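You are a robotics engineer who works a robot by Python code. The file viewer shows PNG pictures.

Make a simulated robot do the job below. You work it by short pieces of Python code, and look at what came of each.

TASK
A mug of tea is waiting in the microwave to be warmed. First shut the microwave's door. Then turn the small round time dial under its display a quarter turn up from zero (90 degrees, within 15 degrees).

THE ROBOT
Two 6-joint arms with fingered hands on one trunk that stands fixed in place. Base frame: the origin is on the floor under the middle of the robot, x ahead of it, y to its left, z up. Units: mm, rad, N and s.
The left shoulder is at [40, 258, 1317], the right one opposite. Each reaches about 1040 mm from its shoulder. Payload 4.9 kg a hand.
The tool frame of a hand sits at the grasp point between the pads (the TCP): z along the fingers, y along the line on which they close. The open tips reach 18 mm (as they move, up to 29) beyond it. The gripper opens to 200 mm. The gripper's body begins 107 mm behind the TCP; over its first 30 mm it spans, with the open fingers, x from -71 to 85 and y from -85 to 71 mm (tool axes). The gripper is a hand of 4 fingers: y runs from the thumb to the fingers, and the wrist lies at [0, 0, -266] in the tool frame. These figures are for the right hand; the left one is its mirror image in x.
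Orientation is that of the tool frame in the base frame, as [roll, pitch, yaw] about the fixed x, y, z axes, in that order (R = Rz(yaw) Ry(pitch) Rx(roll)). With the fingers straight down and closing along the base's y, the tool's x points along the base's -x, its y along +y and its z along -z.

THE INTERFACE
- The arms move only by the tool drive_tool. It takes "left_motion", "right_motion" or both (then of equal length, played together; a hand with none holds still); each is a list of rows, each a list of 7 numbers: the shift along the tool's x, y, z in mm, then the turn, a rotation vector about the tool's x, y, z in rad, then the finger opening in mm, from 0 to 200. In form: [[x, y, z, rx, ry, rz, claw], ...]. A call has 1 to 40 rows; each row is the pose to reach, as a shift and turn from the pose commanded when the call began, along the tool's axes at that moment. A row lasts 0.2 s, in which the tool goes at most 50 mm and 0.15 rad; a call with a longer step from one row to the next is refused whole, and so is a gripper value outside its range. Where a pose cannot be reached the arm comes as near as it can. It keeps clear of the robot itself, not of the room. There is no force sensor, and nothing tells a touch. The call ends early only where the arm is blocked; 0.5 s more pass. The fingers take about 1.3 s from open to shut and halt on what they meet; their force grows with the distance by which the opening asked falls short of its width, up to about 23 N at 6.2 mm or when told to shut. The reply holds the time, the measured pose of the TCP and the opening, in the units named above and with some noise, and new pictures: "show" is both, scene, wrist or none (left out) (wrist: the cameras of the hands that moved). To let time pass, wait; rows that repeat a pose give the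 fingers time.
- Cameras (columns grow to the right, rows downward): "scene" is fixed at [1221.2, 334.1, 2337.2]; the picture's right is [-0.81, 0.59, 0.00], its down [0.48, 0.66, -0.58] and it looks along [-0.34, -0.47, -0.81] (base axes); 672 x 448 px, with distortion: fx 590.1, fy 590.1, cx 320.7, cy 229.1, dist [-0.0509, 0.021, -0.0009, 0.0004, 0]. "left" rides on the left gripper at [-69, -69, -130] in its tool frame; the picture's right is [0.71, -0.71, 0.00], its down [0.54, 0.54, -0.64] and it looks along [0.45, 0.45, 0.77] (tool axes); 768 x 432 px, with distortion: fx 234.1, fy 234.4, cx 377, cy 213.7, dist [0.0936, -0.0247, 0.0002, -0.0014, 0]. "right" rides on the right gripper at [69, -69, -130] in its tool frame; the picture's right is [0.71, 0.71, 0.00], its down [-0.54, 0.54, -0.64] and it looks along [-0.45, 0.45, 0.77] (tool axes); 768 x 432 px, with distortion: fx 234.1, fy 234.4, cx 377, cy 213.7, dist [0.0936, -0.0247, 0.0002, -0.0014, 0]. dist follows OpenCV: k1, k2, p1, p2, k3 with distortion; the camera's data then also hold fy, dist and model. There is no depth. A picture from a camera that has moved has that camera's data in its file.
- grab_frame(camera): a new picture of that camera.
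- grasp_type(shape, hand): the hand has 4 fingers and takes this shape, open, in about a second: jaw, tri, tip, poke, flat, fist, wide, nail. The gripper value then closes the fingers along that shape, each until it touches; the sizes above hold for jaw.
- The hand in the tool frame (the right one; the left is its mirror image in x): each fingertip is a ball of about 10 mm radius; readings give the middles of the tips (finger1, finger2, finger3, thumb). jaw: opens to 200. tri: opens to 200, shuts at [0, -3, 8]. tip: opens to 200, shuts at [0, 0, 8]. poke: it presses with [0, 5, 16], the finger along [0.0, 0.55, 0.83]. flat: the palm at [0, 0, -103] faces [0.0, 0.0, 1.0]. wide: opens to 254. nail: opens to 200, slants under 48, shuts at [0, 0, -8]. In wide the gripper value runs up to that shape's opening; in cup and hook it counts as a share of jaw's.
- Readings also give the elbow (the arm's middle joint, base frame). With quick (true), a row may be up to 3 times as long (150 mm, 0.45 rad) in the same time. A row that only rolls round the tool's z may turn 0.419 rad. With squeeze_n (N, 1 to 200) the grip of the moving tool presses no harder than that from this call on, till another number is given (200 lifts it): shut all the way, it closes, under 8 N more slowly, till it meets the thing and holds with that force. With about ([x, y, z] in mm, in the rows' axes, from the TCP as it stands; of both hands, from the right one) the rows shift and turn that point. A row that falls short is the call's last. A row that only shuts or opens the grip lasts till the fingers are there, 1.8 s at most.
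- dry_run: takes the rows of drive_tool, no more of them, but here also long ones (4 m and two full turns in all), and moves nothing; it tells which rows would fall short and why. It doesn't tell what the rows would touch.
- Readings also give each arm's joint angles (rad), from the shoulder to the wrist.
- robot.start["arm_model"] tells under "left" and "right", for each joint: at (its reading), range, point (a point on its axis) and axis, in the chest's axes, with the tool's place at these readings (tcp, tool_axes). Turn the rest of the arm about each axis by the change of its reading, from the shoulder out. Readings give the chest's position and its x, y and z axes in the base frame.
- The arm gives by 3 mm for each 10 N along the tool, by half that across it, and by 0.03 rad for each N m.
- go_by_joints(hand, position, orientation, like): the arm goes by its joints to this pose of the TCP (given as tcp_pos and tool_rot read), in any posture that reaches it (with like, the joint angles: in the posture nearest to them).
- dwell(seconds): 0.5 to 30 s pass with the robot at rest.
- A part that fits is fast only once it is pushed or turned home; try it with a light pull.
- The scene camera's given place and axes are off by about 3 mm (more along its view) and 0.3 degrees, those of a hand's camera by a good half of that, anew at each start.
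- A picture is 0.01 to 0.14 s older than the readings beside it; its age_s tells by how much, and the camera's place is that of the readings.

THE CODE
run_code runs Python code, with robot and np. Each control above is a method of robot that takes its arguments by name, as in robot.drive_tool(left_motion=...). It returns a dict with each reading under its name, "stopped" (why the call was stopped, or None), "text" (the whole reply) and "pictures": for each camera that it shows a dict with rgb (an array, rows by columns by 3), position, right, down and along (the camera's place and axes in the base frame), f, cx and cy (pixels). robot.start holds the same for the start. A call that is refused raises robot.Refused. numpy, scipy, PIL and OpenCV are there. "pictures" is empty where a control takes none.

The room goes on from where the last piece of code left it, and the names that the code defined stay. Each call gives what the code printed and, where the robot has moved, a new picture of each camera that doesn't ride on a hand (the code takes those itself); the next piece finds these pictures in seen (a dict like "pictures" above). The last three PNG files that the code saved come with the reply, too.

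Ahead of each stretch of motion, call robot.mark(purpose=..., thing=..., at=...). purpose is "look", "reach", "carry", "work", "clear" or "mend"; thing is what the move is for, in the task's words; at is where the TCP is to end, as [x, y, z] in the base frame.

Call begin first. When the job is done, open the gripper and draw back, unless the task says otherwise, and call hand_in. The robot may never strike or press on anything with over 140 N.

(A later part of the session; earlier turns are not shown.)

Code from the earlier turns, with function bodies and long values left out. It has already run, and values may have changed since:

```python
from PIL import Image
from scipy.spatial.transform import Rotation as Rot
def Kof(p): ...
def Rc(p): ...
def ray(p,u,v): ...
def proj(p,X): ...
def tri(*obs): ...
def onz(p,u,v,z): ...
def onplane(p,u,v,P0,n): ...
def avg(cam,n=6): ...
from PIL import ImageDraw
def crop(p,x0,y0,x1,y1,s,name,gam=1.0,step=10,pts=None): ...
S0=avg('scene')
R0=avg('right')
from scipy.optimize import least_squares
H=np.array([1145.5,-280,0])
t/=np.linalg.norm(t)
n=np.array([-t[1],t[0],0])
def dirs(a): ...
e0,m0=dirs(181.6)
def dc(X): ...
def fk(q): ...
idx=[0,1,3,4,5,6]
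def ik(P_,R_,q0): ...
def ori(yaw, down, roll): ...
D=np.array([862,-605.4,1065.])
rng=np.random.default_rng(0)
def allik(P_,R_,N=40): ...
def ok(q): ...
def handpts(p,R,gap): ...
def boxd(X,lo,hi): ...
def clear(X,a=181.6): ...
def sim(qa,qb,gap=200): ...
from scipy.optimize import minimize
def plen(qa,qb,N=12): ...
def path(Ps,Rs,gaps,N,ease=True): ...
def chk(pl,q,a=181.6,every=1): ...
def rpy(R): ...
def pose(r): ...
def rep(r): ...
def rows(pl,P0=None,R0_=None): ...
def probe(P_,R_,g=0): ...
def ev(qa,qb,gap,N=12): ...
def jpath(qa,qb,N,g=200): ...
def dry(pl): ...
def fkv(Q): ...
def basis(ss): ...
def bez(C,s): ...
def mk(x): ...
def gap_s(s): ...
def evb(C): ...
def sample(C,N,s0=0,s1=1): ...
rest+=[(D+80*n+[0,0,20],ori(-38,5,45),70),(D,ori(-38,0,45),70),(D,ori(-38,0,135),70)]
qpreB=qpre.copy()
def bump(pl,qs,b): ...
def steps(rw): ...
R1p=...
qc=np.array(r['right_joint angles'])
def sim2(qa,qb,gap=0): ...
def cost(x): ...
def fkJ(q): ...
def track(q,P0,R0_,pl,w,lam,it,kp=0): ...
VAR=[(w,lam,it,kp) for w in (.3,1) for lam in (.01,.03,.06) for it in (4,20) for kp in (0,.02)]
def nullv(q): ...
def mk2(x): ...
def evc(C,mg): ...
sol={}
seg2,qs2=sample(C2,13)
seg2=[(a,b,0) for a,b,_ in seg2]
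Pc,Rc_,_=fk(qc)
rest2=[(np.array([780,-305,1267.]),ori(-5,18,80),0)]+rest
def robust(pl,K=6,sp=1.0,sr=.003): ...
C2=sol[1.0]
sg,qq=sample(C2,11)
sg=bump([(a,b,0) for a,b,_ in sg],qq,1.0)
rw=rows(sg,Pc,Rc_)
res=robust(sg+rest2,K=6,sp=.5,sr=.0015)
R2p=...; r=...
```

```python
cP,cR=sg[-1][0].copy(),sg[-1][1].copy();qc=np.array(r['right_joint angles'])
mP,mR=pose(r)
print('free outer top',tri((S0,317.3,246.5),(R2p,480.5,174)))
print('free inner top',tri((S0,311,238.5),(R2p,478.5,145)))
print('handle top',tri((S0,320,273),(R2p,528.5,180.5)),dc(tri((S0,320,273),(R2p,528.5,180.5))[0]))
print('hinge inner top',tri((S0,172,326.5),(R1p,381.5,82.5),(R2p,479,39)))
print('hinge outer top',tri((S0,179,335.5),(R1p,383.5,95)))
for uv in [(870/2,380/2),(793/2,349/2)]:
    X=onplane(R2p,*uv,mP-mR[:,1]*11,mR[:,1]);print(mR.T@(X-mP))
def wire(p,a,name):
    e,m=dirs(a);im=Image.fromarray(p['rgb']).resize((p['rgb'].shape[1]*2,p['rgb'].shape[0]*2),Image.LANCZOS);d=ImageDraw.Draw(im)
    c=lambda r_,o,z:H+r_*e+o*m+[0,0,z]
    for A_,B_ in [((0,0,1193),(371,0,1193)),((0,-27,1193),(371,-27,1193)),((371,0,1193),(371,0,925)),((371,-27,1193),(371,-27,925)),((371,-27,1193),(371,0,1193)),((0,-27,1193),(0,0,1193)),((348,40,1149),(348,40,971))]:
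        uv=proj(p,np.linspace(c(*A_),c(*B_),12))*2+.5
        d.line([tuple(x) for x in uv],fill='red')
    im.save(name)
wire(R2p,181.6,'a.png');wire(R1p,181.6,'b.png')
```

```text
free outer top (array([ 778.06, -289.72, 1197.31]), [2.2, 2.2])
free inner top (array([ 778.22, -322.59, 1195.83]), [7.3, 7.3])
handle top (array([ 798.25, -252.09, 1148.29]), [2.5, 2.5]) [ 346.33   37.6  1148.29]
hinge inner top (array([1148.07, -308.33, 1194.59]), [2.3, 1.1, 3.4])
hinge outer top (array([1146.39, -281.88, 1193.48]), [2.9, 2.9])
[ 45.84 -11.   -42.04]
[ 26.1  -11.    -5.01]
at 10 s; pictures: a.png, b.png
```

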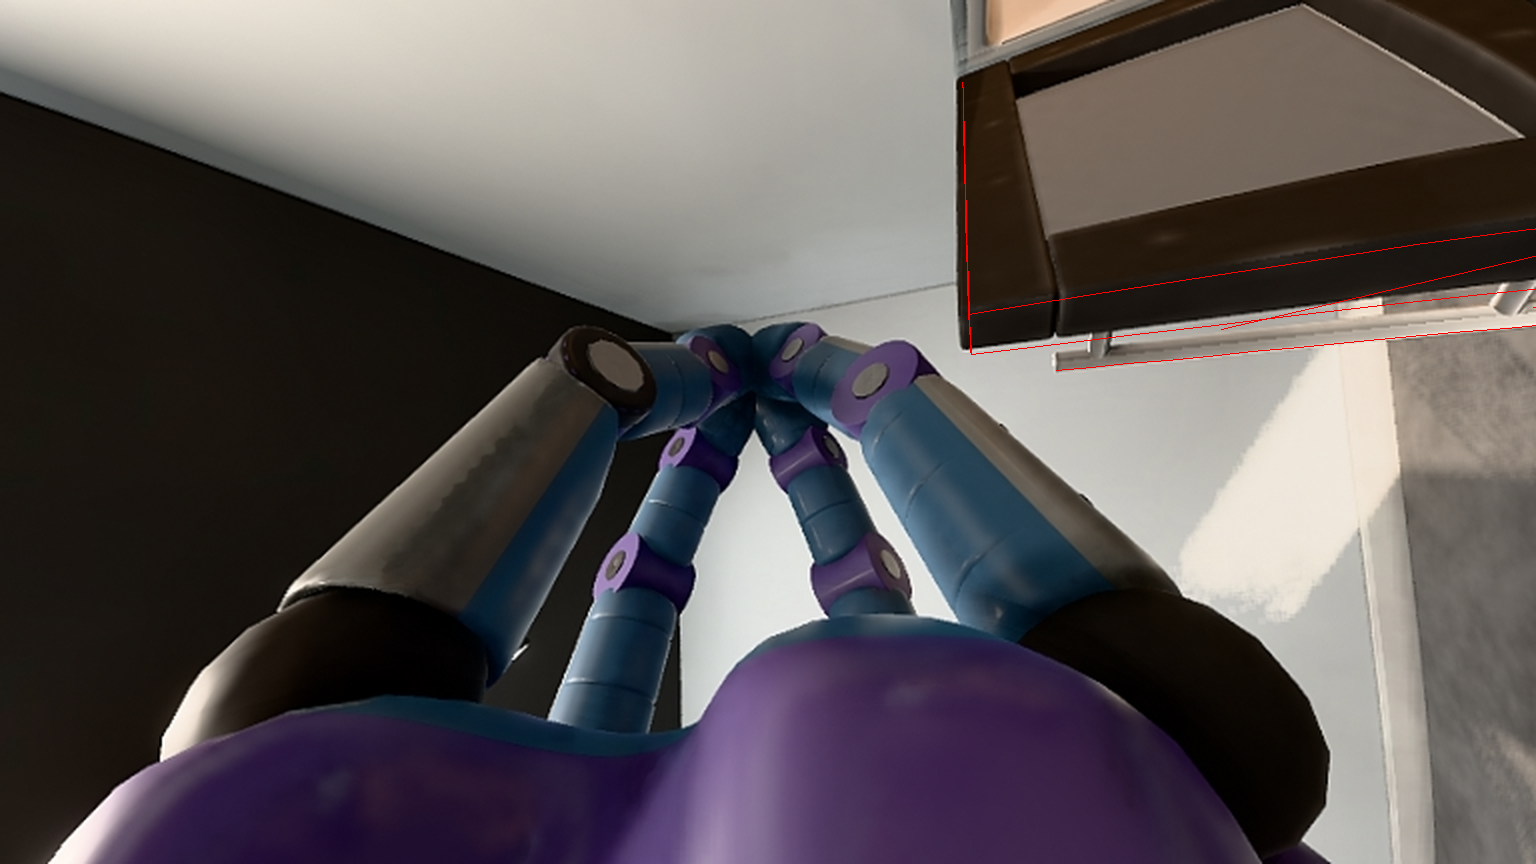

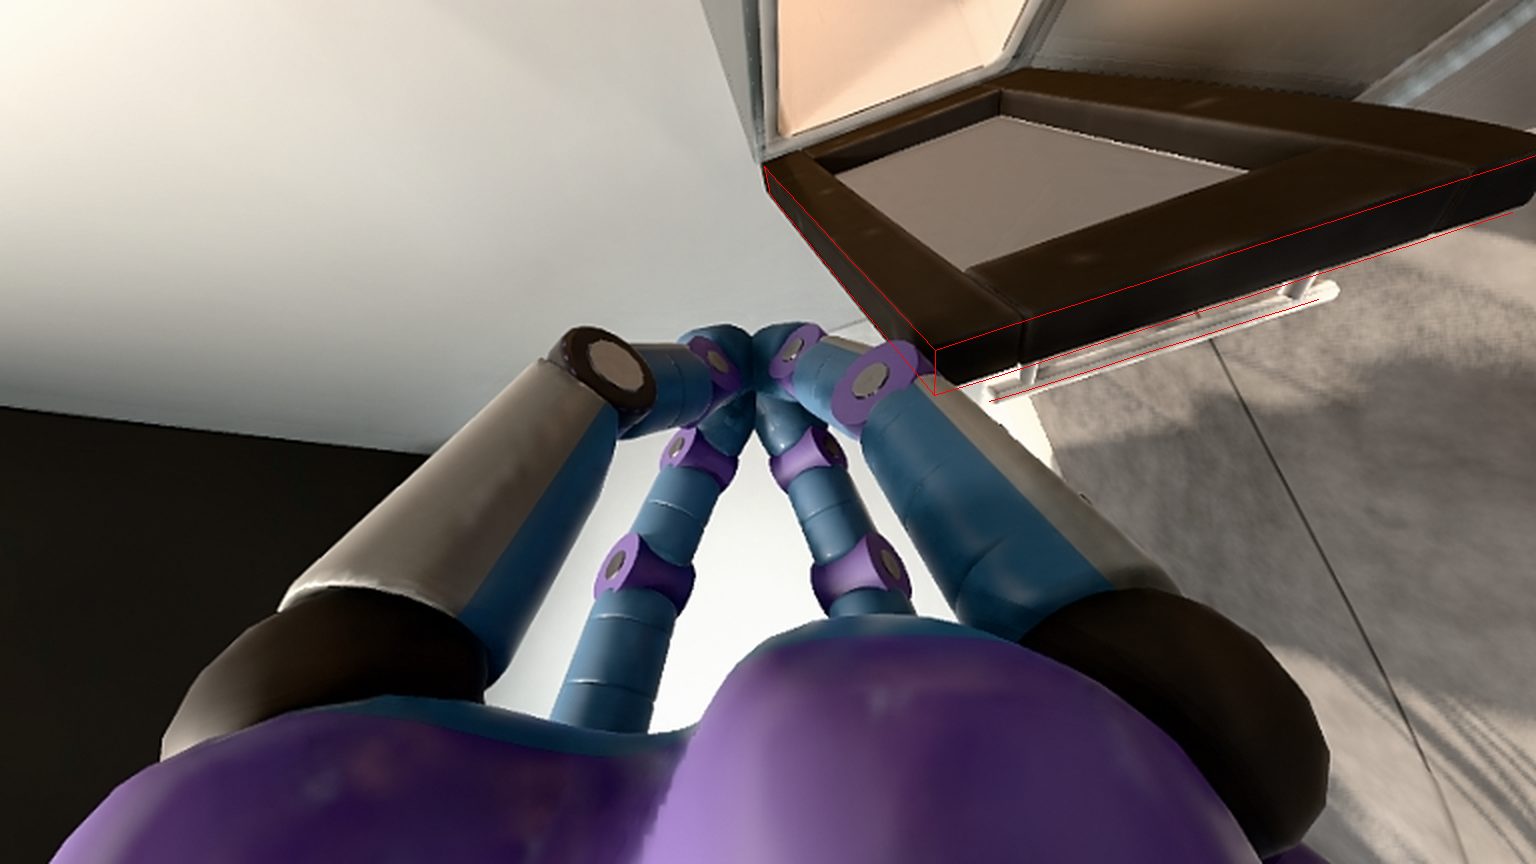

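```python
ZT=1197
def spheres(prof):
    L=[]
    for a in range(4):
        c,s=np.cos(a*np.pi/2),np.sin(a*np.pi/2)
        for i in range(len(prof)-1):
            for u in np.linspace(0,1,6):
                rr,z,rad=np.array(prof[i])*(1-u)+np.array(prof[i+1])*u;L.append([rr*c,rr*s,z,rad])
    L+=[[0,0,-135,70],[69,-69,-140,30],[0,0,-200,50],[0,0,-266,55]]
    return np.array(L)
SH=spheres([(9.5,9.5,10),(26,-5,13),(46,-42,14),(55,-105,16)])
def cl2(P_,R_,a,S=SH):
    e,m=dirs(a);X=P_+S[:,:3]@R_.T;Xd=np.c_[(X-H)@e,(X-H)@m,X[:,2]]
    d=boxd(Xd,[0,-28,920],[371,0,ZT])-S[:,3];h=boxd(Xd,[347,0,968],[347,39,1150])-S[:,3]-7
    i=d.argmin();return d[i],h.min(),Xd[i],S[i,2]
def contact(a,r_,z,R_):
    e,m=dirs(a);o=70
    for _ in range(40):
        d=cl2(H+r_*e+o*m+[0,0,z],R_,a)[0];o-=d
        if abs(d)<.02: break
    return H+r_*e+o*m+[0,0,z],o
AC=231.9
for roll in (45,70,90):
    print('roll',roll)
    q=qpreB
    for a,yaw,dn,z in [(181.6,-28,40,1180),(195,-33,35,1178),(210,-37,29,1175),(AC,-38,20,1172)]:
        R_=ori(yaw,dn,roll);P_,o=contact(a,280,z,R_);q,e=ik(P_,R_,q);print(a,round(o,1),cl2(P_,R_,a)[1:],q,round(e,1))
```

```text
roll 45
181.6 36.3 (np.float64(16.44221095642803), array([ 316.89,   13.59, 1197.48]), np.float64(-27.200000000000003)) [ 0.94 -0.2   0.    1.3  -0.03 -1.76 -2.17] 0.0
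195 27.4 (np.float64(23.308885816707157), array([ 302.06,   13.  , 1180.87]), np.float64(-5.0)) [ 0.9  -0.1   0.    1.33 -0.07 -1.66 -2.16] 0.0
210 21.9 (np.float64(23.83736849562643), array([ 274.95,   10.  , 1178.7 ]), np.float64(9.5)) [ 0.91  0.01  0.    1.24 -0.16 -1.47 -2.15] 0.0
231.9 22.2 (np.float64(22.91382851118027), array([ 279.98,   10.  , 1177.68]), np.float64(9.5)) [ 1.03  0.12  0.    0.89 -0.37 -1.06 -2.14] 0.0
roll 70
181.6 28.2 (np.float64(20.73669789645003), array([ 339.43,   14.  , 1192.1 ]), np.float64(-42.0)) [ 0.94 -0.19  0.    1.3  -0.01 -1.76 -1.74] 0.0
195 27.0 (np.float64(14.92939631280603), array([ 281.86,   12.61, 1200.17]), np.float64(-5.0)) [ 0.9  -0.1   0.    1.33 -0.07 -1.66 -1.73] 0.0
210 23.7 (np.float64(10.859579743611253), array([ 287.36,   12.96, 1198.03]), np.float64(-5.0)) [ 0.91  0.    0.    1.24 -0.16 -1.48 -1.72] 0.0
231.9 21.9 (np.float64(18.282932774258768), array([ 283.99,   10.  , 1176.84]), np.float64(9.5)) [ 1.04  0.12  0.    0.89 -0.37 -1.06 -1.7 ] 0.0
roll 90
181.6 32.9 (np.float64(11.302997698972195), array([ 282.14,   13.  , 1197.3 ]), np.float64(-5.0)) [ 0.94 -0.19  0.    1.3  -0.02 -1.76 -1.38] 0.0
195 30.1 (np.float64(6.890538292699862), array([ 289.35,   13.  , 1195.93]), np.float64(-5.0)) [ 0.9  -0.11  0.    1.33 -0.08 -1.67 -1.38] 0.0
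210 24.4 (np.float64(10.249600043285625), array([ 295.15,   13.  , 1193.5 ]), np.float64(-5.0)) [ 0.91  0.    0.    1.24 -0.16 -1.48 -1.37] 0.0
231.9 21.2 (np.float64(23.32183703125709), array([ 286.7 ,   10.  , 1175.06]), np.float64(9.5)) [ 1.04  0.12  0.    0.88 -0.37 -1.06 -1.35] 0.0
at 10 s; pictures: none, as the robot has not moved
```

```python
RPRE=ori(-28,40,45);PRE=H+275*e0+50*m0+[0,0,1179]
reach=path([cP,[760,-310,1278],[838,-243,1240],PRE],[cR,RPRE],([0,1],[0,0]),17)
q=qc
for P_,R_,g in reach:
    q,e=ik(P_,R_,q);print(P_.round(),q,np.round(cl2(P_,R_,181.6)[:2]))
print(steps(rows(reach)))
arc=[]
def arcpose(u):
    a=181.6+(AC-181.6)*u;R_=ori(np.interp(u,[0,1],[-28,-38]),np.interp(u,[0,1],[40,20]),45)
    return contact(a,275,np.interp(u,[0,1],[1177,1171]),R_)[0],R_
P_,R_=arcpose(0);arc.append(((P_+PRE)/2,R_,0));arc.append((P_,R_,0))
for u in [.04,.1,.18,.27,.36,.45,.54,.63,.71,.79,.86,.91,.95,.98,1]:
    arc.append((*arcpose(u),0))
Pend,Rend,_=arc[-1]
arc+=[(Pend-3*n,Rend,0),(Pend-5*n,Rend,0)]
for P_,R_,g in arc:
    q,e=ik(P_,R_,q);print(P_.round(),q,round(e,1))
print(steps(rows(arc,PRE,RPRE)));print(dry(reach+arc))
```

```text
[ 666. -377. 1262.] [-0.08  1.    0.    2.17 -0.5  -0.45 -0.37] [117. 161.]
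[ 677. -371. 1265.] [-0.01  0.93  0.    2.17 -0.16 -0.46 -0.78] [107. 152.]
[ 690. -362. 1268.] [ 0.08  0.84  0.    2.17  0.18 -0.55 -1.17] [ 96. 142.]
[ 704. -353. 1272.] [ 0.18  0.72  0.    2.16  0.42 -0.71 -1.46] [ 85. 132.]
[ 720. -342. 1275.] [ 0.28  0.59  0.    2.13  0.55 -0.91 -1.64] [ 75. 122.]
[ 737. -329. 1277.] [ 0.39  0.45  0.    2.1   0.61 -1.11 -1.77] [ 66. 112.]
[ 754. -315. 1278.] [ 0.48  0.31  0.    2.05  0.6  -1.3  -1.86] [ 57. 103.]
[ 772. -300. 1277.] [ 0.57  0.17  0.    1.99  0.55 -1.45 -1.94] [51. 95.]
[ 789. -284. 1273.] [ 0.65  0.06  0.    1.91  0.47 -1.56 -2.  ] [49. 87.]
[ 806. -268. 1267.] [ 0.72 -0.04  0.    1.83  0.37 -1.63 -2.06] [46. 78.]
[ 821. -255. 1257.] [ 0.77 -0.11  0.    1.74  0.28 -1.67 -2.09] [40. 70.]
[ 833. -246. 1245.] [ 0.82 -0.15  0.    1.64  0.19 -1.7  -2.12] [35. 61.]
[ 844. -240. 1231.] [ 0.86 -0.18  0.    1.55  0.12 -1.72 -2.14] [28. 52.]
[ 853. -238. 1216.] [ 0.89 -0.2   0.    1.47  0.06 -1.73 -2.15] [21. 44.]
[ 859. -237. 1202.] [ 0.91 -0.21  0.    1.39  0.02 -1.74 -2.15] [17. 36.]
[ 865. -237. 1189.] [ 0.93 -0.22  0.    1.32 -0.02 -1.74 -2.16] [14. 31.]
[ 869. -238. 1179.] [ 0.95 -0.22  0.    1.27 -0.06 -1.75 -2.16] [13. 28.]
(np.float64(24.084452716258024), np.float64(0.10814592289179734), np.float64(0.10814592289179727))
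[ 869. -244. 1178.] [ 0.95 -0.21  0.    1.27 -0.04 -1.75 -2.16] 0.0
[ 870. -251. 1177.] [ 0.95 -0.2   0.    1.28 -0.03 -1.74 -2.17] 0.0
[ 869. -262. 1177.] [ 0.94 -0.18  0.    1.29 -0.03 -1.73 -2.17] 0.0
[ 869. -280. 1176.] [ 0.92 -0.16  0.    1.31 -0.03 -1.71 -2.19] 0.0
[ 870. -301. 1176.] [ 0.9  -0.13  0.    1.33 -0.04 -1.68 -2.2 ] 0.0
[ 873. -325. 1175.] [ 0.89 -0.09  0.    1.33 -0.05 -1.63 -2.21] 0.0
[ 878. -348. 1175.] [ 0.89 -0.05  0.    1.33 -0.06 -1.58 -2.21] 0.0
[ 885. -371. 1174.] [ 0.89 -0.02  0.    1.3  -0.08 -1.52 -2.22] 0.0
[ 894. -393. 1174.] [ 0.89  0.01  0.    1.27 -0.1  -1.46 -2.22] 0.0
[ 904. -413. 1173.] [ 0.91  0.04  0.    1.22 -0.13 -1.39 -2.22] 0.0
[ 913. -429. 1173.] [ 0.92  0.06  0.    1.17 -0.17 -1.32 -2.21] 0.0
[ 924. -445. 1172.] [ 0.94  0.08  0.    1.11 -0.22 -1.26 -2.2 ] 0.0
[ 935. -458. 1172.] [ 0.97  0.09  0.    1.04 -0.26 -1.19 -2.18] 0.0
[ 943. -467. 1172.] [ 0.99  0.1   0.    0.99 -0.3  -1.15 -2.17] 0.0
[ 950. -474. 1171.] [ 1.01  0.1   0.    0.94 -0.34 -1.11 -2.15] 0.0
[ 955. -479. 1171.] [ 1.03  0.11  0.    0.9  -0.37 -1.07 -2.14] 0.0
[ 958. -483. 1171.] [ 1.04  0.11  0.    0.87 -0.39 -1.05 -2.13] 0.0
[ 961. -485. 1171.] [ 1.05  0.11  0.    0.85 -0.39 -1.04 -2.13] 0.0
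[ 962. -486. 1171.] [ 1.06  0.11  0.    0.84 -0.4  -1.04 -2.12] 0.0
(np.float64(24.101919247898433), np.float64(0.03512378476414912), np.float64(0.03512394243017868))
every row is in reach
at 10 s; pictures: scene
```

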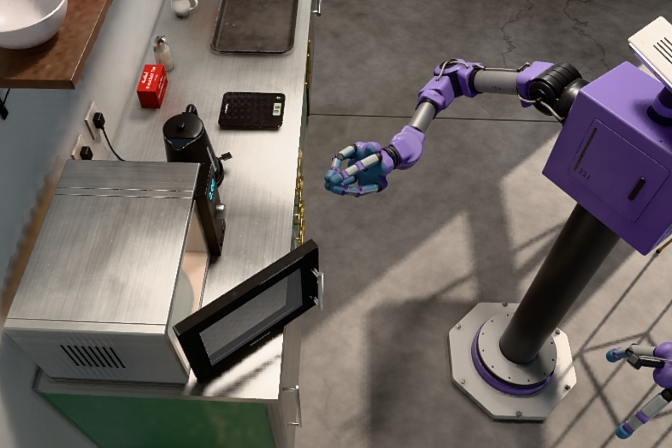

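```python
def go(pl,purpose,thing,**kw):
    global cP,cR,r
    robot.mark(purpose=purpose,thing=thing,at=[float(v) for v in pl[-1][0].round()])
    r=robot.drive_tool(right_motion=rows(pl),show='none',**kw)
    mP,mR=pose(r)
    print('stopped',r['stopped'],'t',r['clock'],'err',mP-pl[-1][0],Rot.from_matrix(pl[-1][1].T@mR).as_rotvec().round(3).tolist(),'q',r['right_joint angles'],'gap',r['right_finger_gap'],r['right_fingertips'])
    if r['stopped']: cP,cR=mP,mR
    else: cP,cR=pl[-1][0].copy(),pl[-1][1].copy()
    return (not r['stopped']) and np.linalg.norm(mP-pl[-1][0])<4
if go(reach,'reach',"the microwave's door"):
    go(arc,'work',"the microwave's door")
S1=avg('scene');R3p=avg('right',4)
crop(S1,150,150,340,400,4,'a.png',0.6)
Image.fromarray(R3p['rgb']).resize((1536,864),Image.LANCZOS).save('b.png')
```

```text
stopped None t 13.9 err [-0.51 -0.   -0.2 ] [-0.0, 0.005, -0.0] q [0.955, -0.225, 0.0, 1.26, -0.063, -1.744, -2.154] gap 0.1 [[9.1, 0.7, 10.0], [-0.6, 10.2, 10.2], [-8.7, -0.1, 8.7], [0.3, -9.8, 9.3]]
stopped None t 17.9 err [-3.5   3.71  0.5 ] [-0.0, -0.002, -0.002] q [1.047, 0.108, 0.0, 0.862, -0.387, -1.052, -2.131] gap 0.1 [[9.4, 1.2, 9.8], [-0.1, 10.8, 10.0], [-8.6, 1.2, 8.9], [-0.4, -9.1, 8.0]]
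at 18 s; pictures: scene, a.png, b.png
```

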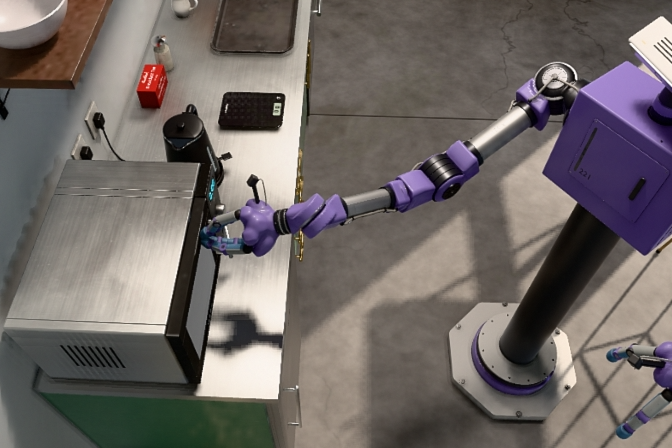

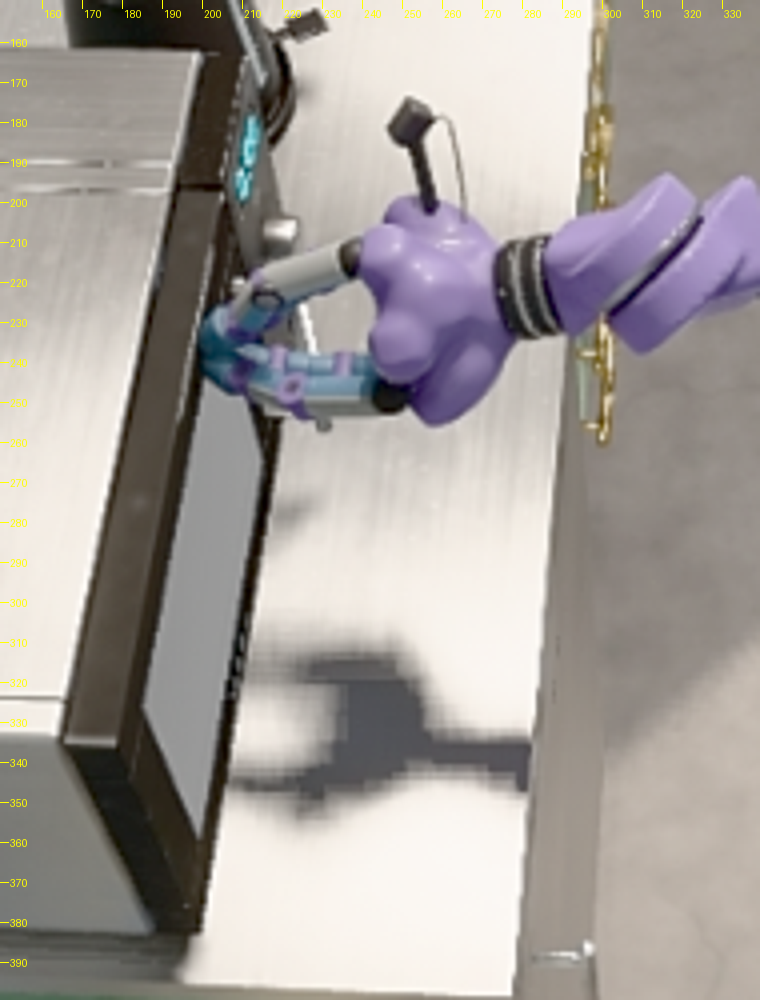

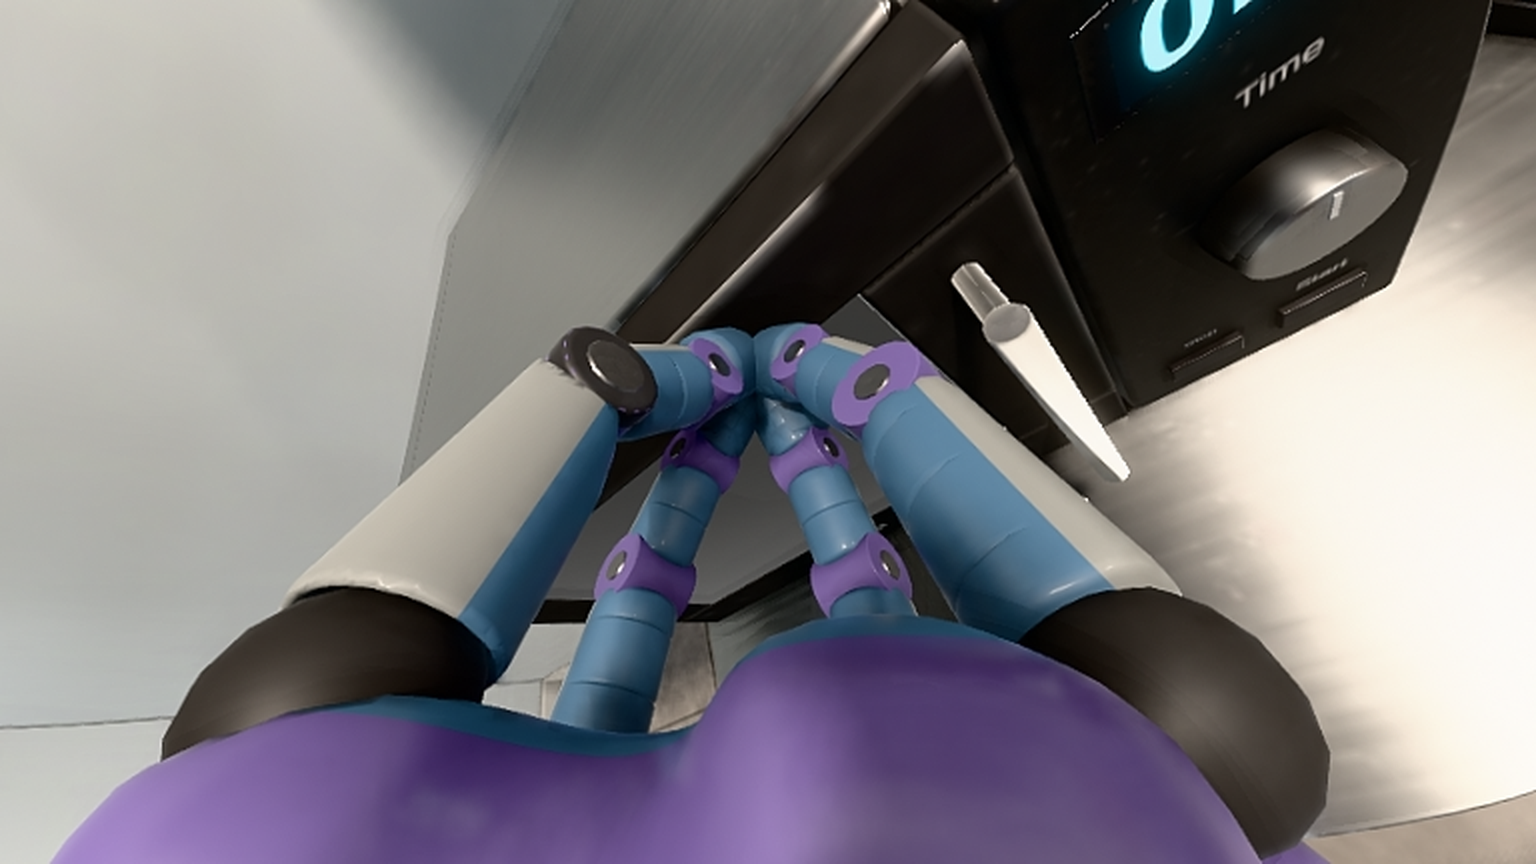

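```python
crop(R3p,580,40,730,170,8,'a.png',0.7)
crop(R0,290,270,330,310,20,'b.png',0.7,step=5)
crop(S1,185,180,235,230,16,'c.png',0.6,step=5)
```

```text
at 18 s; pictures: a.png, b.png, c.png
```

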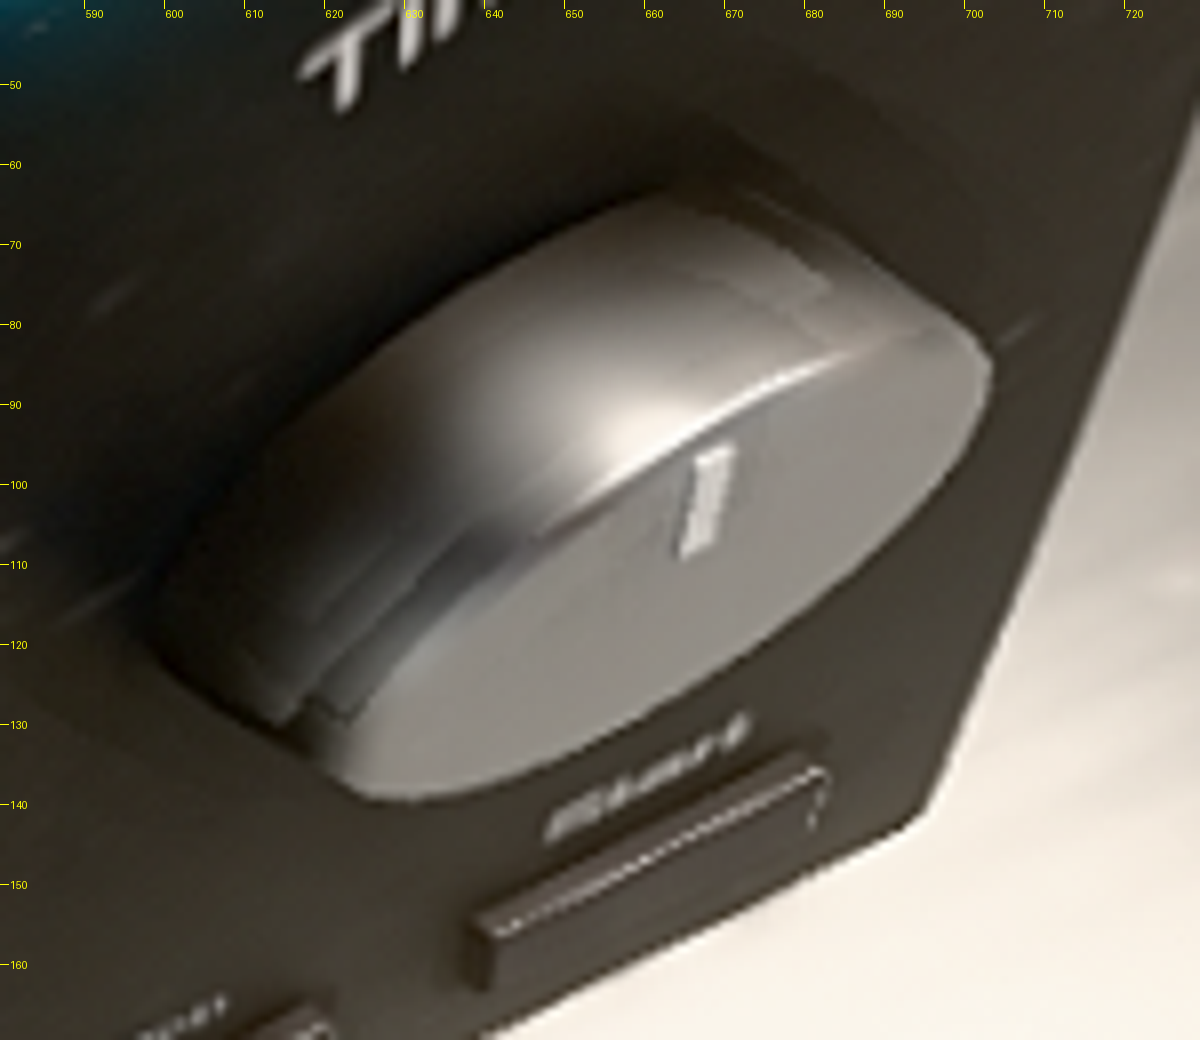

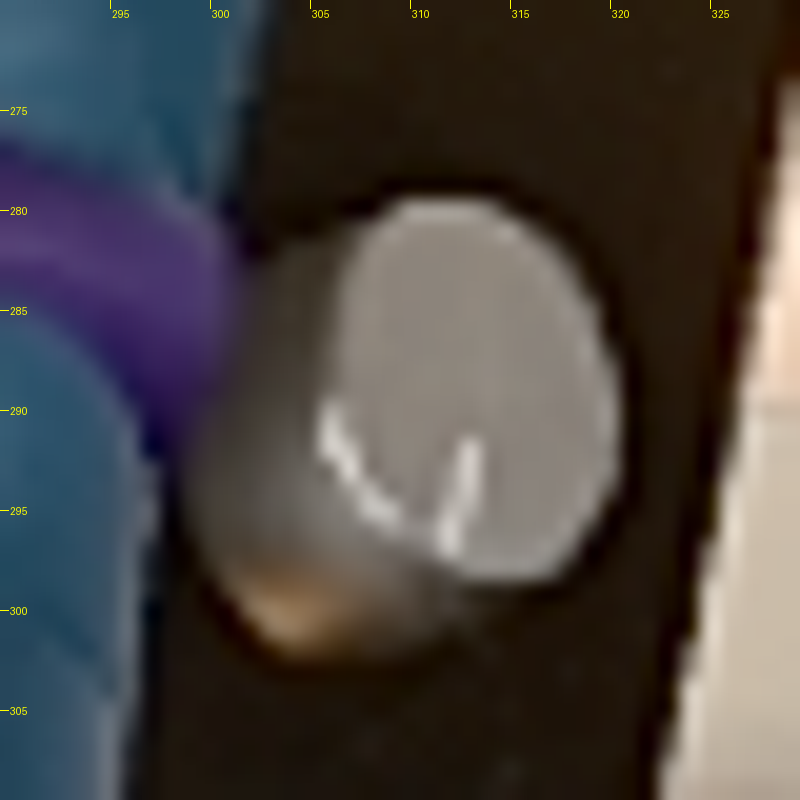

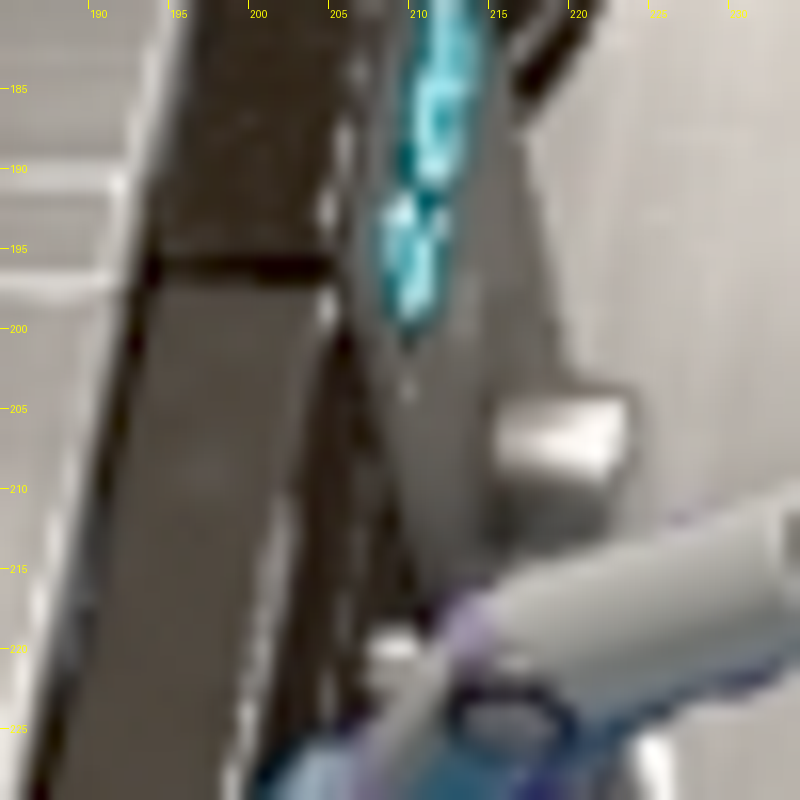

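```python
def px(x,y,x0,y0,s): return (x0+x/s-.5,y0+y/s-.5)
rim3=[px(x,y,580,40,8) for x,y in [(992,375),(970,455),(900,545),(800,622),(650,712),(500,782),(410,800),(350,785),(380,680),(470,582),(590,495),(720,412),(840,358),(930,325)]]
rim0=[px(x,y,290,270,20) for x,y in [(440,195),(530,225),(595,305),(622,410),(605,520),(550,578),(470,575),(380,520),(330,420),(338,290),(375,220)]]
def mw(X): return np.array([-(X-H)@t,(X-H)@n,X[2]])
def wm(a,o,z): return H-a*t+o*n+[0,0,z]
def f(x):
    c=wm(*x[:3]);return [np.linalg.norm(onplane(p,u,v,c,n)-c)-x[3] for p,L in ((R3p,rim3),(R0,rim0)) for u,v in L]
s=least_squares(f,[*mw(D),19]);print(s.x,s.fun)
print('scene tri',mw(tri((S0,223.5,211),(R0,313,289))[0]))
for k,(a,b) in {'mark top':((715,447),(447,555)),'mark bot':((697,552),(468,440))}.items():
    X,e=tri((R3p,*px(*a,580,40,8)),(R0,*px(*b,290,270,20)));print(k,mw(X),e)
print('panel BR',[mw(tri((R3p,695,141.5),(R0,302,230.5))[0]),tri((R3p,695,141.5),(R0,302,230.5))[1]])
print('panel BL',mw(tri((R3p,565,205),(R0,332.5,254))[0]))
print('handle top',mw(tri((R3p,503.5,161),(S1,220.5,223))[0]))
```

```text
[ 433.16   22.96 1067.73   20.55] [-0.63  0.6   2.22  1.3  -0.58 -1.07 -1.57 -0.82  1.01  1.99  0.99  0.86
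  0.14  0.66 -0.15  0.22  0.52  0.32  0.32 -0.32 -1.99 -1.44 -1.04 -1.29
 -0.24]
scene tri [ 430.75   21.32 1064.88]
mark top [ 433.46   24.77 1087.  ] [0.7, 0.7]
mark bot [ 433.84   24.77 1074.35] [0.2, 0.2]
panel BR [array([488.62,   0.34, 927.5 ]), [0.8, 0.8]]
panel BL [377.26  -2.74 923.82]
handle top [ 346.85   30.51 1128.69]
at 18 s; pictures: none, as the robot has not moved
```

```python
DA,DO,DZ=433.3,23.5,1068
yawn=np.degrees(np.arctan2(-n[1],-n[0]));RD=ori(yawn,0,45)
SO=spheres([(40,17,10),(50,-3,13),(60,-42,14),(55,-105,16)])
to_dial=path([cP,wm(292,68,1166),wm(365,92,1122),wm(DA,66,DZ)],[cR,RD],([0,.15,.8,1],[0,0,58,58]),13)
q=np.array(r['right_joint angles'])
for P_,R_,g in to_dial:
    q,e=ik(P_,R_,q);print(mw(P_).round(),round(g),q,np.round(cl2(P_,R_,AC,SH)[:2]),np.round(cl2(P_,R_,AC,SO)[:2]))
print(steps(rows(to_dial)))
G=wm(DA,29,DZ)
print(dry(to_dial+[(G,RD,58),(G,ori(yawn,0,140),40)]))
print([np.round(cl2(G,ori(yawn,0,ro),AC,SO)[:2]) for ro in (45,90,135)])
```

```text
[ 277.   29. 1171.] 0 [ 1.01  0.11  0.    0.92 -0.39 -1.06 -2.13] [ 7. 25.] [-4.  9.]
[ 281.   43. 1170.] 0 [ 0.95  0.1   0.    1.02 -0.39 -1.08 -2.13] [21. 26.] [6. 7.]
[ 287.   59. 1168.] 3 [ 0.88  0.09  0.    1.13 -0.4  -1.1  -2.13] [37. 27.] [22.  7.]
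[ 297.   74. 1164.] 10 [ 0.81  0.1   0.    1.22 -0.41 -1.1  -2.13] [52. 29.] [37.  6.]
[ 312.   84. 1155.] 18 [ 0.74  0.11  0.    1.3  -0.42 -1.08 -2.13] [63. 27.] [49. 12.]
[ 331.   91. 1144.] 27 [ 0.67  0.14  0.    1.37 -0.44 -1.05 -2.12] [70. 26.] [56. 25.]
[ 352.   93. 1131.] 36 [ 0.6   0.17  0.    1.41 -0.46 -1.   -2.09] [72. 26.] [60. 19.]
[ 372.   91. 1117.] 44 [ 0.55  0.21  0.    1.42 -0.49 -0.95 -2.05] [70. 28.] [59. 21.]
[ 389.   87. 1105.] 52 [ 0.51  0.24  0.    1.42 -0.54 -0.89 -2.  ] [68. 33.] [59. 14.]
[ 403.   81. 1093.] 58 [ 0.49  0.27  0.    1.4  -0.6  -0.84 -1.94] [65. 36.] [54. 13.]
[ 416.   75. 1083.] 58 [ 0.47  0.29  0.    1.38 -0.66 -0.79 -1.88] [65. 40.] [49. 18.]
[ 426.   70. 1074.] 58 [ 0.46  0.31  0.    1.35 -0.72 -0.75 -1.82] [66. 44.] [45. 23.]
[ 433.   66. 1068.] 58 [ 0.45  0.32  0.    1.33 -0.77 -0.72 -1.76] [66. 48.] [44. 27.]
(np.float64(24.549333331546997), np.float64(0.033524686286796765), np.float64(0.03352468628679678))
every row is in reach
[array([15., 13.]), array([26., 28.]), array([15., 13.])]
at 18 s; pictures: scene
```

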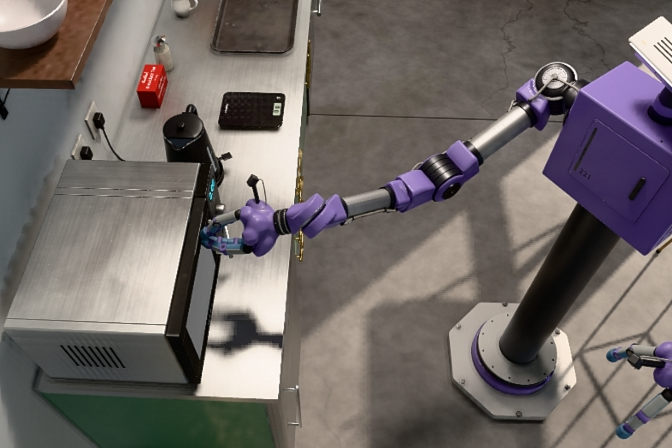

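```python
to_dial=path([cP,wm(290,70,1167),wm(368,99,1120),wm(DA,66,DZ)],[cR,RD],([0,.2,.85,1],[0,0,58,58]),12)
go(to_dial,'reach','the time dial')
R4p=avg('right',6);S2=avg('scene')
Image.fromarray(R4p['rgb']).resize((1536,864),Image.LANCZOS).save('a.png')
crop(R4p,310,100,450,240,7,'b.png',0.7)
crop(S2,150,150,300,400,4,'c.png',0.6)
```

```text
stopped None t 20.7 err [-0.32  1.18 -0.7 ] [-0.003, 0.001, 0.0] q [0.45, 0.319, 0.0, 1.328, -0.77, -0.724, -1.768] gap 58.1 [[38.7, -0.3, 8.4], [0.6, 39.4, 7.7], [-39.0, 0.5, 8.1], [0.1, -39.2, 7.8]]
at 21 s; pictures: scene, a.png, b.png, c.png
```

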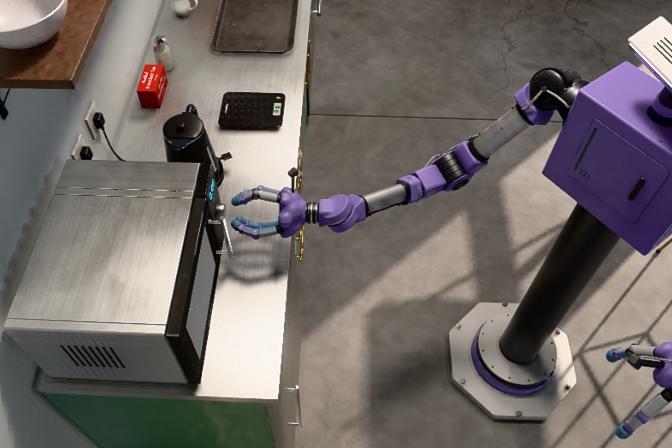

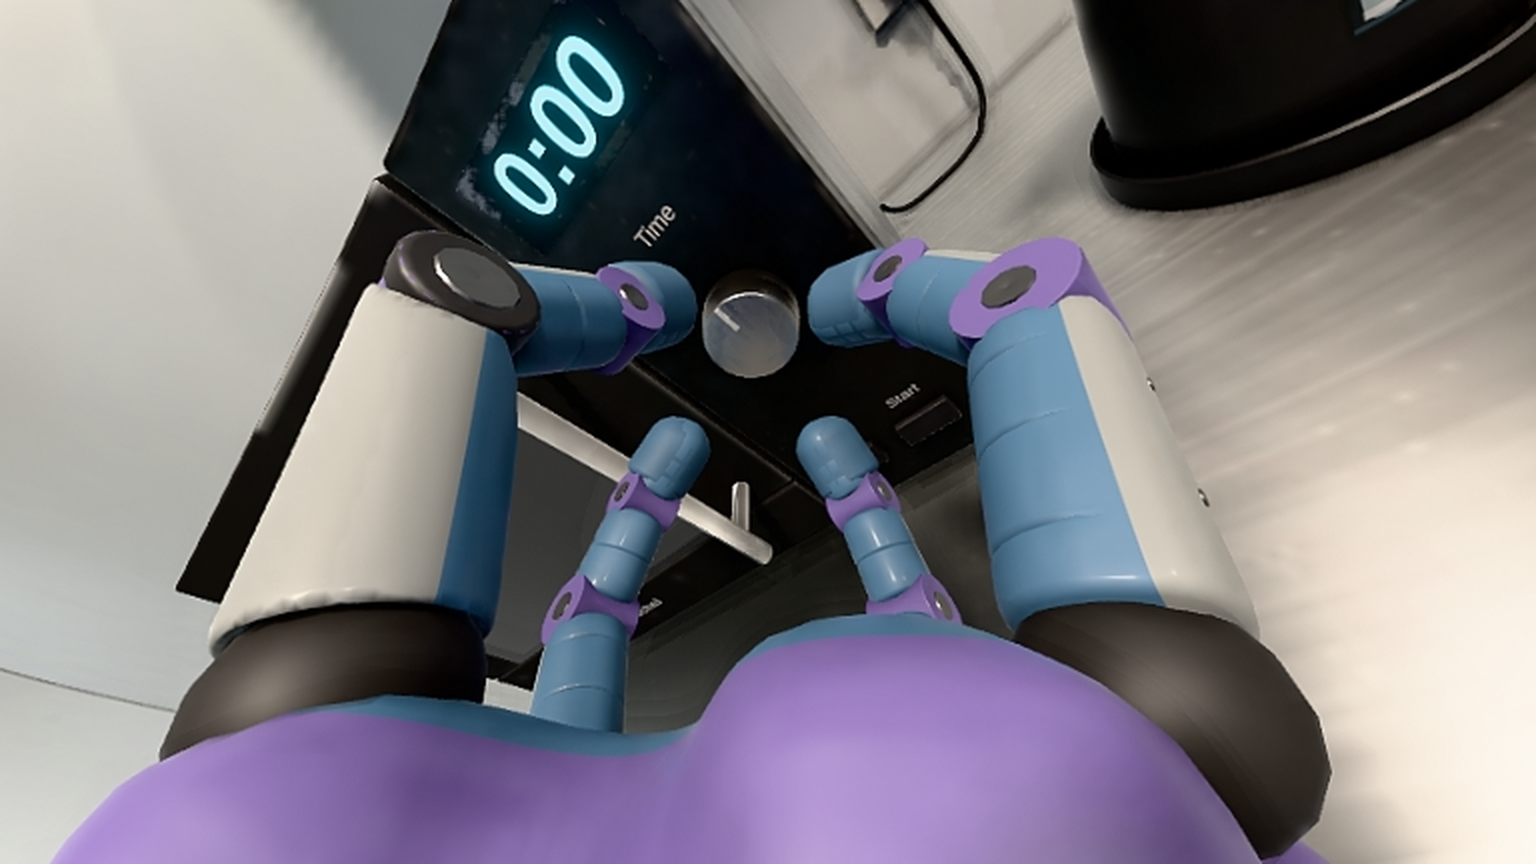

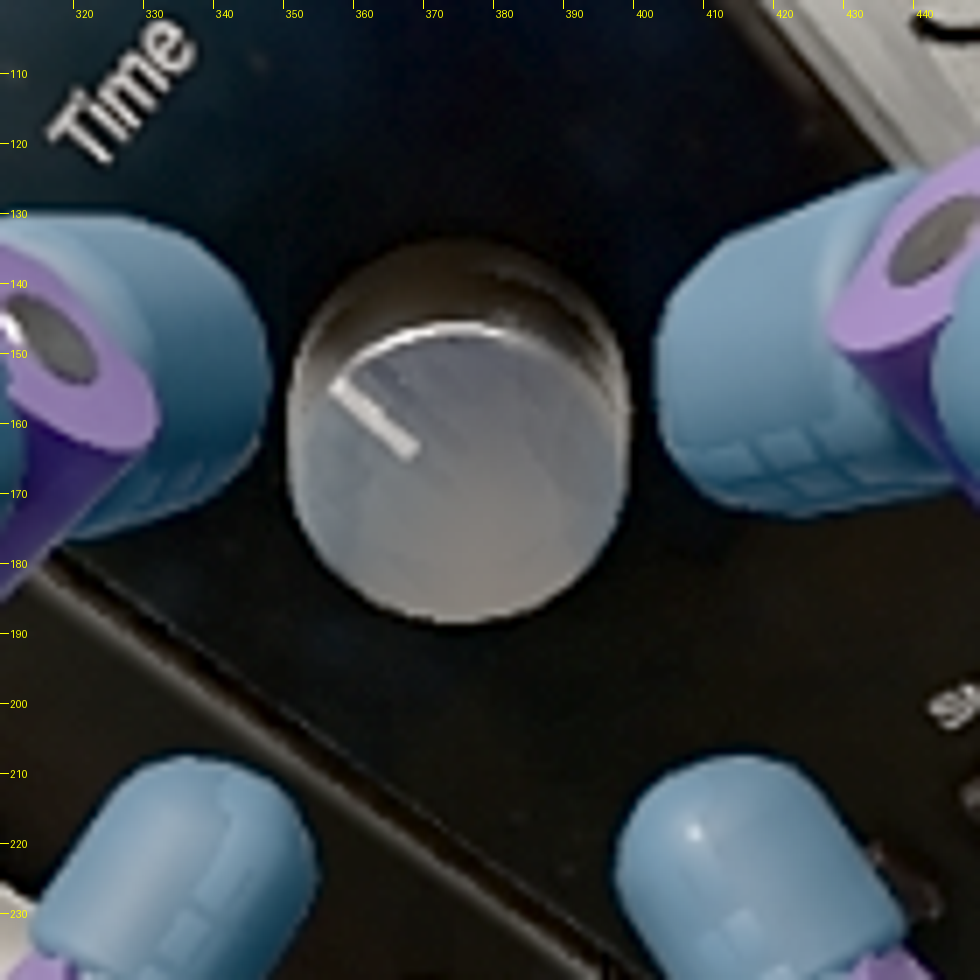

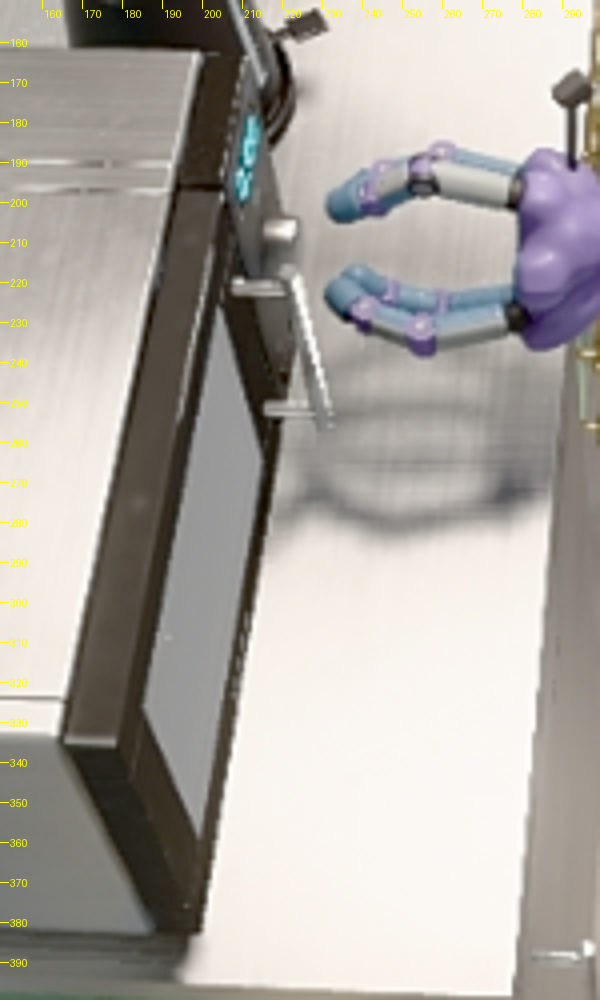

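```python
rim4=[px(x,y,310,100,7) for x,y in [(457,325),(540,342),(605,400),(629,470),(610,545),(545,603),(457,624),(370,602),(308,545),(288,470),(315,400),(380,342)]]
def f(x,views):
    c=wm(*x[:3]);return [np.linalg.norm(onplane(p,u,v,c,n)-c)-x[3] for p,L in views for u,v in L]
for views in ([(R3p,rim3),(R0,rim0),(R4p,rim4)],[(R3p,rim3),(R4p,rim4)],[(R0,rim0),(R4p,rim4)]):
    s=least_squares(f,[DA,DO,DZ,20],args=(views,));print(s.x,np.abs(s.fun).max())
for o in (21,23,25):
    s=least_squares(lambda x:f([x[0],o,x[1],x[2]],[(R4p,rim4)]),[DA,DZ,20]);print(o,s.x,np.abs(s.fun).max())
X=[mw(onplane(R4p,*px(x,y,310,100,7),wm(0,23,0),n)) for x,y in [(338,386),(412,454)]];print('mark',X,np.degrees(np.arctan2(X[0][0]-X[1][0],X[0][2]-X[1][2])))
mP,mR=pose(r);print('tcp',mw(mP))
for uv in [(1010/2,285/2),(887/2,266/2)]:
    X=onplane(R4p,*uv,mP-mR[:,1]*11,mR[:,1]);print(mR.T@(X-mP))
print('handle bottom',mw(tri((R4p,382,275.5),(R3p,562,237))[0]),mw(tri((R4p,382,275.5),(S2,231,255))[0]))
print('panel TL',mw(tri((R4p,193,85),(S2,205,195.5))[0]))
```

```text
[ 432.82   23.   1067.67   20.35] 2.5538874352162573
[ 432.89   23.07 1068.06   20.44] 2.5036376892107057
[ 432.43   23.11 1067.25   20.  ] 1.0831102451010608
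21 [ 431.35 1066.66   20.18] 0.31595342566703977
23 [ 432.16 1067.45   19.95] 0.31235242315400313
25 [ 432.97 1068.23   19.72] 0.3087514965267566
mark [array([ 431.38,   23.  , 1086.02]), array([ 431.16,   23.  , 1074.24])] 1.0633411352426303
tcp [ 432.57   66.98 1067.3 ]
[ 76.35 -11.   -48.73]
[ 60.55 -11.   -10.52]
handle bottom [351.65  43.77 977.41] [348.17  40.62 973.39]
panel TL [ 377.35    0.8  1196.67]
at 21 s; pictures: none, as the robot has not moved
```

```python
def toolcam(p):
    q=dict(p);q['position']=np.array([69,-69,-130.]);q['right']=np.array([.7071,.7071,0]);q['down']=np.array([-.5417,.5417,-.6428]);q['along']=np.array([-.4545,.4545,.766]);return q
T=toolcam(R4p)
def knuckle(n1,f2,nT,f3):
    def f(x):
        rr,z,w=x
        return (proj(T,[[rr,-w,z],[w,rr,z],[w,-rr,z],[-rr,-w,z]])-(np.array([n1,f2,nT,f3])/2-.25)).ravel()
    s=least_squares(f,[50,-20,11]);return s.x,np.abs(s.fun).max().round(1)
k58m=knuckle((1010,285),(940,603),(480,277),(560,603));k58d=knuckle((887,266),(884,492),(632,295),(622,492))
k0m=knuckle((870,380),(890,566),(615,366),(616,566));k0d=knuckle((793,349),(830,446),(717,362),(677,446))
print(k58m,k58d,k0m,k0d)
def cl3(P_,R_,S):
    X=P_+S[:,:3]@R_.T;Xm=np.c_[-(X-H)@t,(X-H)@n,X[:,2]]
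    return (boxd(Xm,[349,0,968],[349,41,1150])-S[:,3]-7).min().round(1),(Xm[:,1]-S[:,3]).min().round(1)
def SG(g):
    u=g/58;m=k0m[0]*(1-u)+k58m[0]*u;d=k0d[0]*(1-u)+k58d[0]*u
    return spheres([(10+g/2,8,10),(d[0],d[1],12.5),(m[0],m[1],14),(55,-105,16)])
for o in (22,24):
    G=wm(432.3,o,1067.5)
    for g in (38,52,58): print(o,g,[cl3(G,ori(yawn,0,ro),SG(g)) for ro in (0,20,45)])
```

```text
(array([ 77.46, -46.56,  10.28]), np.float64(4.6)) (array([ 57.13, -11.9 ,  10.89]), np.float64(7.6)) (array([ 48.92, -45.94,  10.45]), np.float64(6.3)) (array([ 25.93, -11.12,  10.61]), np.float64(3.8))
22 38 [(np.float64(22.9), np.float64(4.0)), (np.float64(12.2), np.float64(4.0)), (np.float64(7.3), np.float64(4.0))]
22 52 [(np.float64(18.5), np.float64(4.0)), (np.float64(6.5), np.float64(4.0)), (np.float64(1.4), np.float64(4.0))]
22 58 [(np.float64(16.5), np.float64(4.0)), (np.float64(4.2), np.float64(4.0)), (np.float64(-0.8), np.float64(4.0))]
24 38 [(np.float64(23.8), np.float64(6.0)), (np.float64(13.1), np.float64(6.0)), (np.float64(8.3), np.float64(6.0))]
24 52 [(np.float64(19.3), np.float64(6.0)), (np.float64(7.6), np.float64(6.0)), (np.float64(2.7), np.float64(6.0))]
24 58 [(np.float64(17.3), np.float64(6.0)), (np.float64(5.4), np.float64(6.0)), (np.float64(-0.0), np.float64(6.0))]
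at 21 s; pictures: none, as the robot has not moved
```

```python
off=np.array([0.3,0,0.4])  # measured lag of the hand behind its commanded pose
GA,GZ=432.3+off[0],1067.5+off[2]
ins=[(wm(GA,o,GZ),ori(yawn,0,ro),54) for o,ro in [(64,39),(61,31),(57,23),(52,15),(46,7),(39,2),(32,0),(26,0),(22.5,0)]]
print(steps(rows(ins)),[cl3(a,b,SG(58))[0] for a,b,_ in ins],dry(ins+[(ins[-1][0],ori(yawn,0,100),38)]))
if go(ins,'reach','the time dial'):
    print(mw(pose(r)[0]))
    go([(cP,cR,0)],'reach','the time dial',squeeze_n=15)
    print(mw(pose(r)[0]))
R5p=avg('right',4)
Image.fromarray(R5p['rgb']).resize((1536,864),Image.LANCZOS).save('a.png')
```

```text
(np.float64(7.000000000000028), np.float64(0.13962634015954656), np.float64(0.13962634015954645)) [np.float64(24.4), np.float64(23.1), np.float64(21.9), np.float64(21.6), np.float64(22.6), np.float64(22.5), np.float64(20.9), np.float64(18.4), np.float64(17.0)] every row is in reach
stopped None t 22.8 err [-0.19 -0.64 -0.2 ] [-0.002, 0.002, -0.001] q [0.574, 0.326, 0.0, 1.131, -0.876, -0.637, -2.491] gap 53.7 [[36.5, 1.0, 8.0], [0.1, 36.0, 8.0], [-37.2, 0.1, 8.5], [-0.1, -36.9, 8.2]]
[ 433.22   22.25 1067.7 ]
stopped None t 24.2 err [ 0.11 -0.54 -0.2 ] [-0.003, 0.002, -0.001] q [0.576, 0.326, 0.0, 1.129, -0.874, -0.637, -2.491] gap 36.4 [[25.9, 0.1, 8.1], [-0.2, 26.4, 7.6], [-28.0, -0.5, 7.6], [0.4, -26.9, 7.5]]
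[ 432.95   22.08 1067.7 ]
at 24 s; pictures: scene, a.png
```

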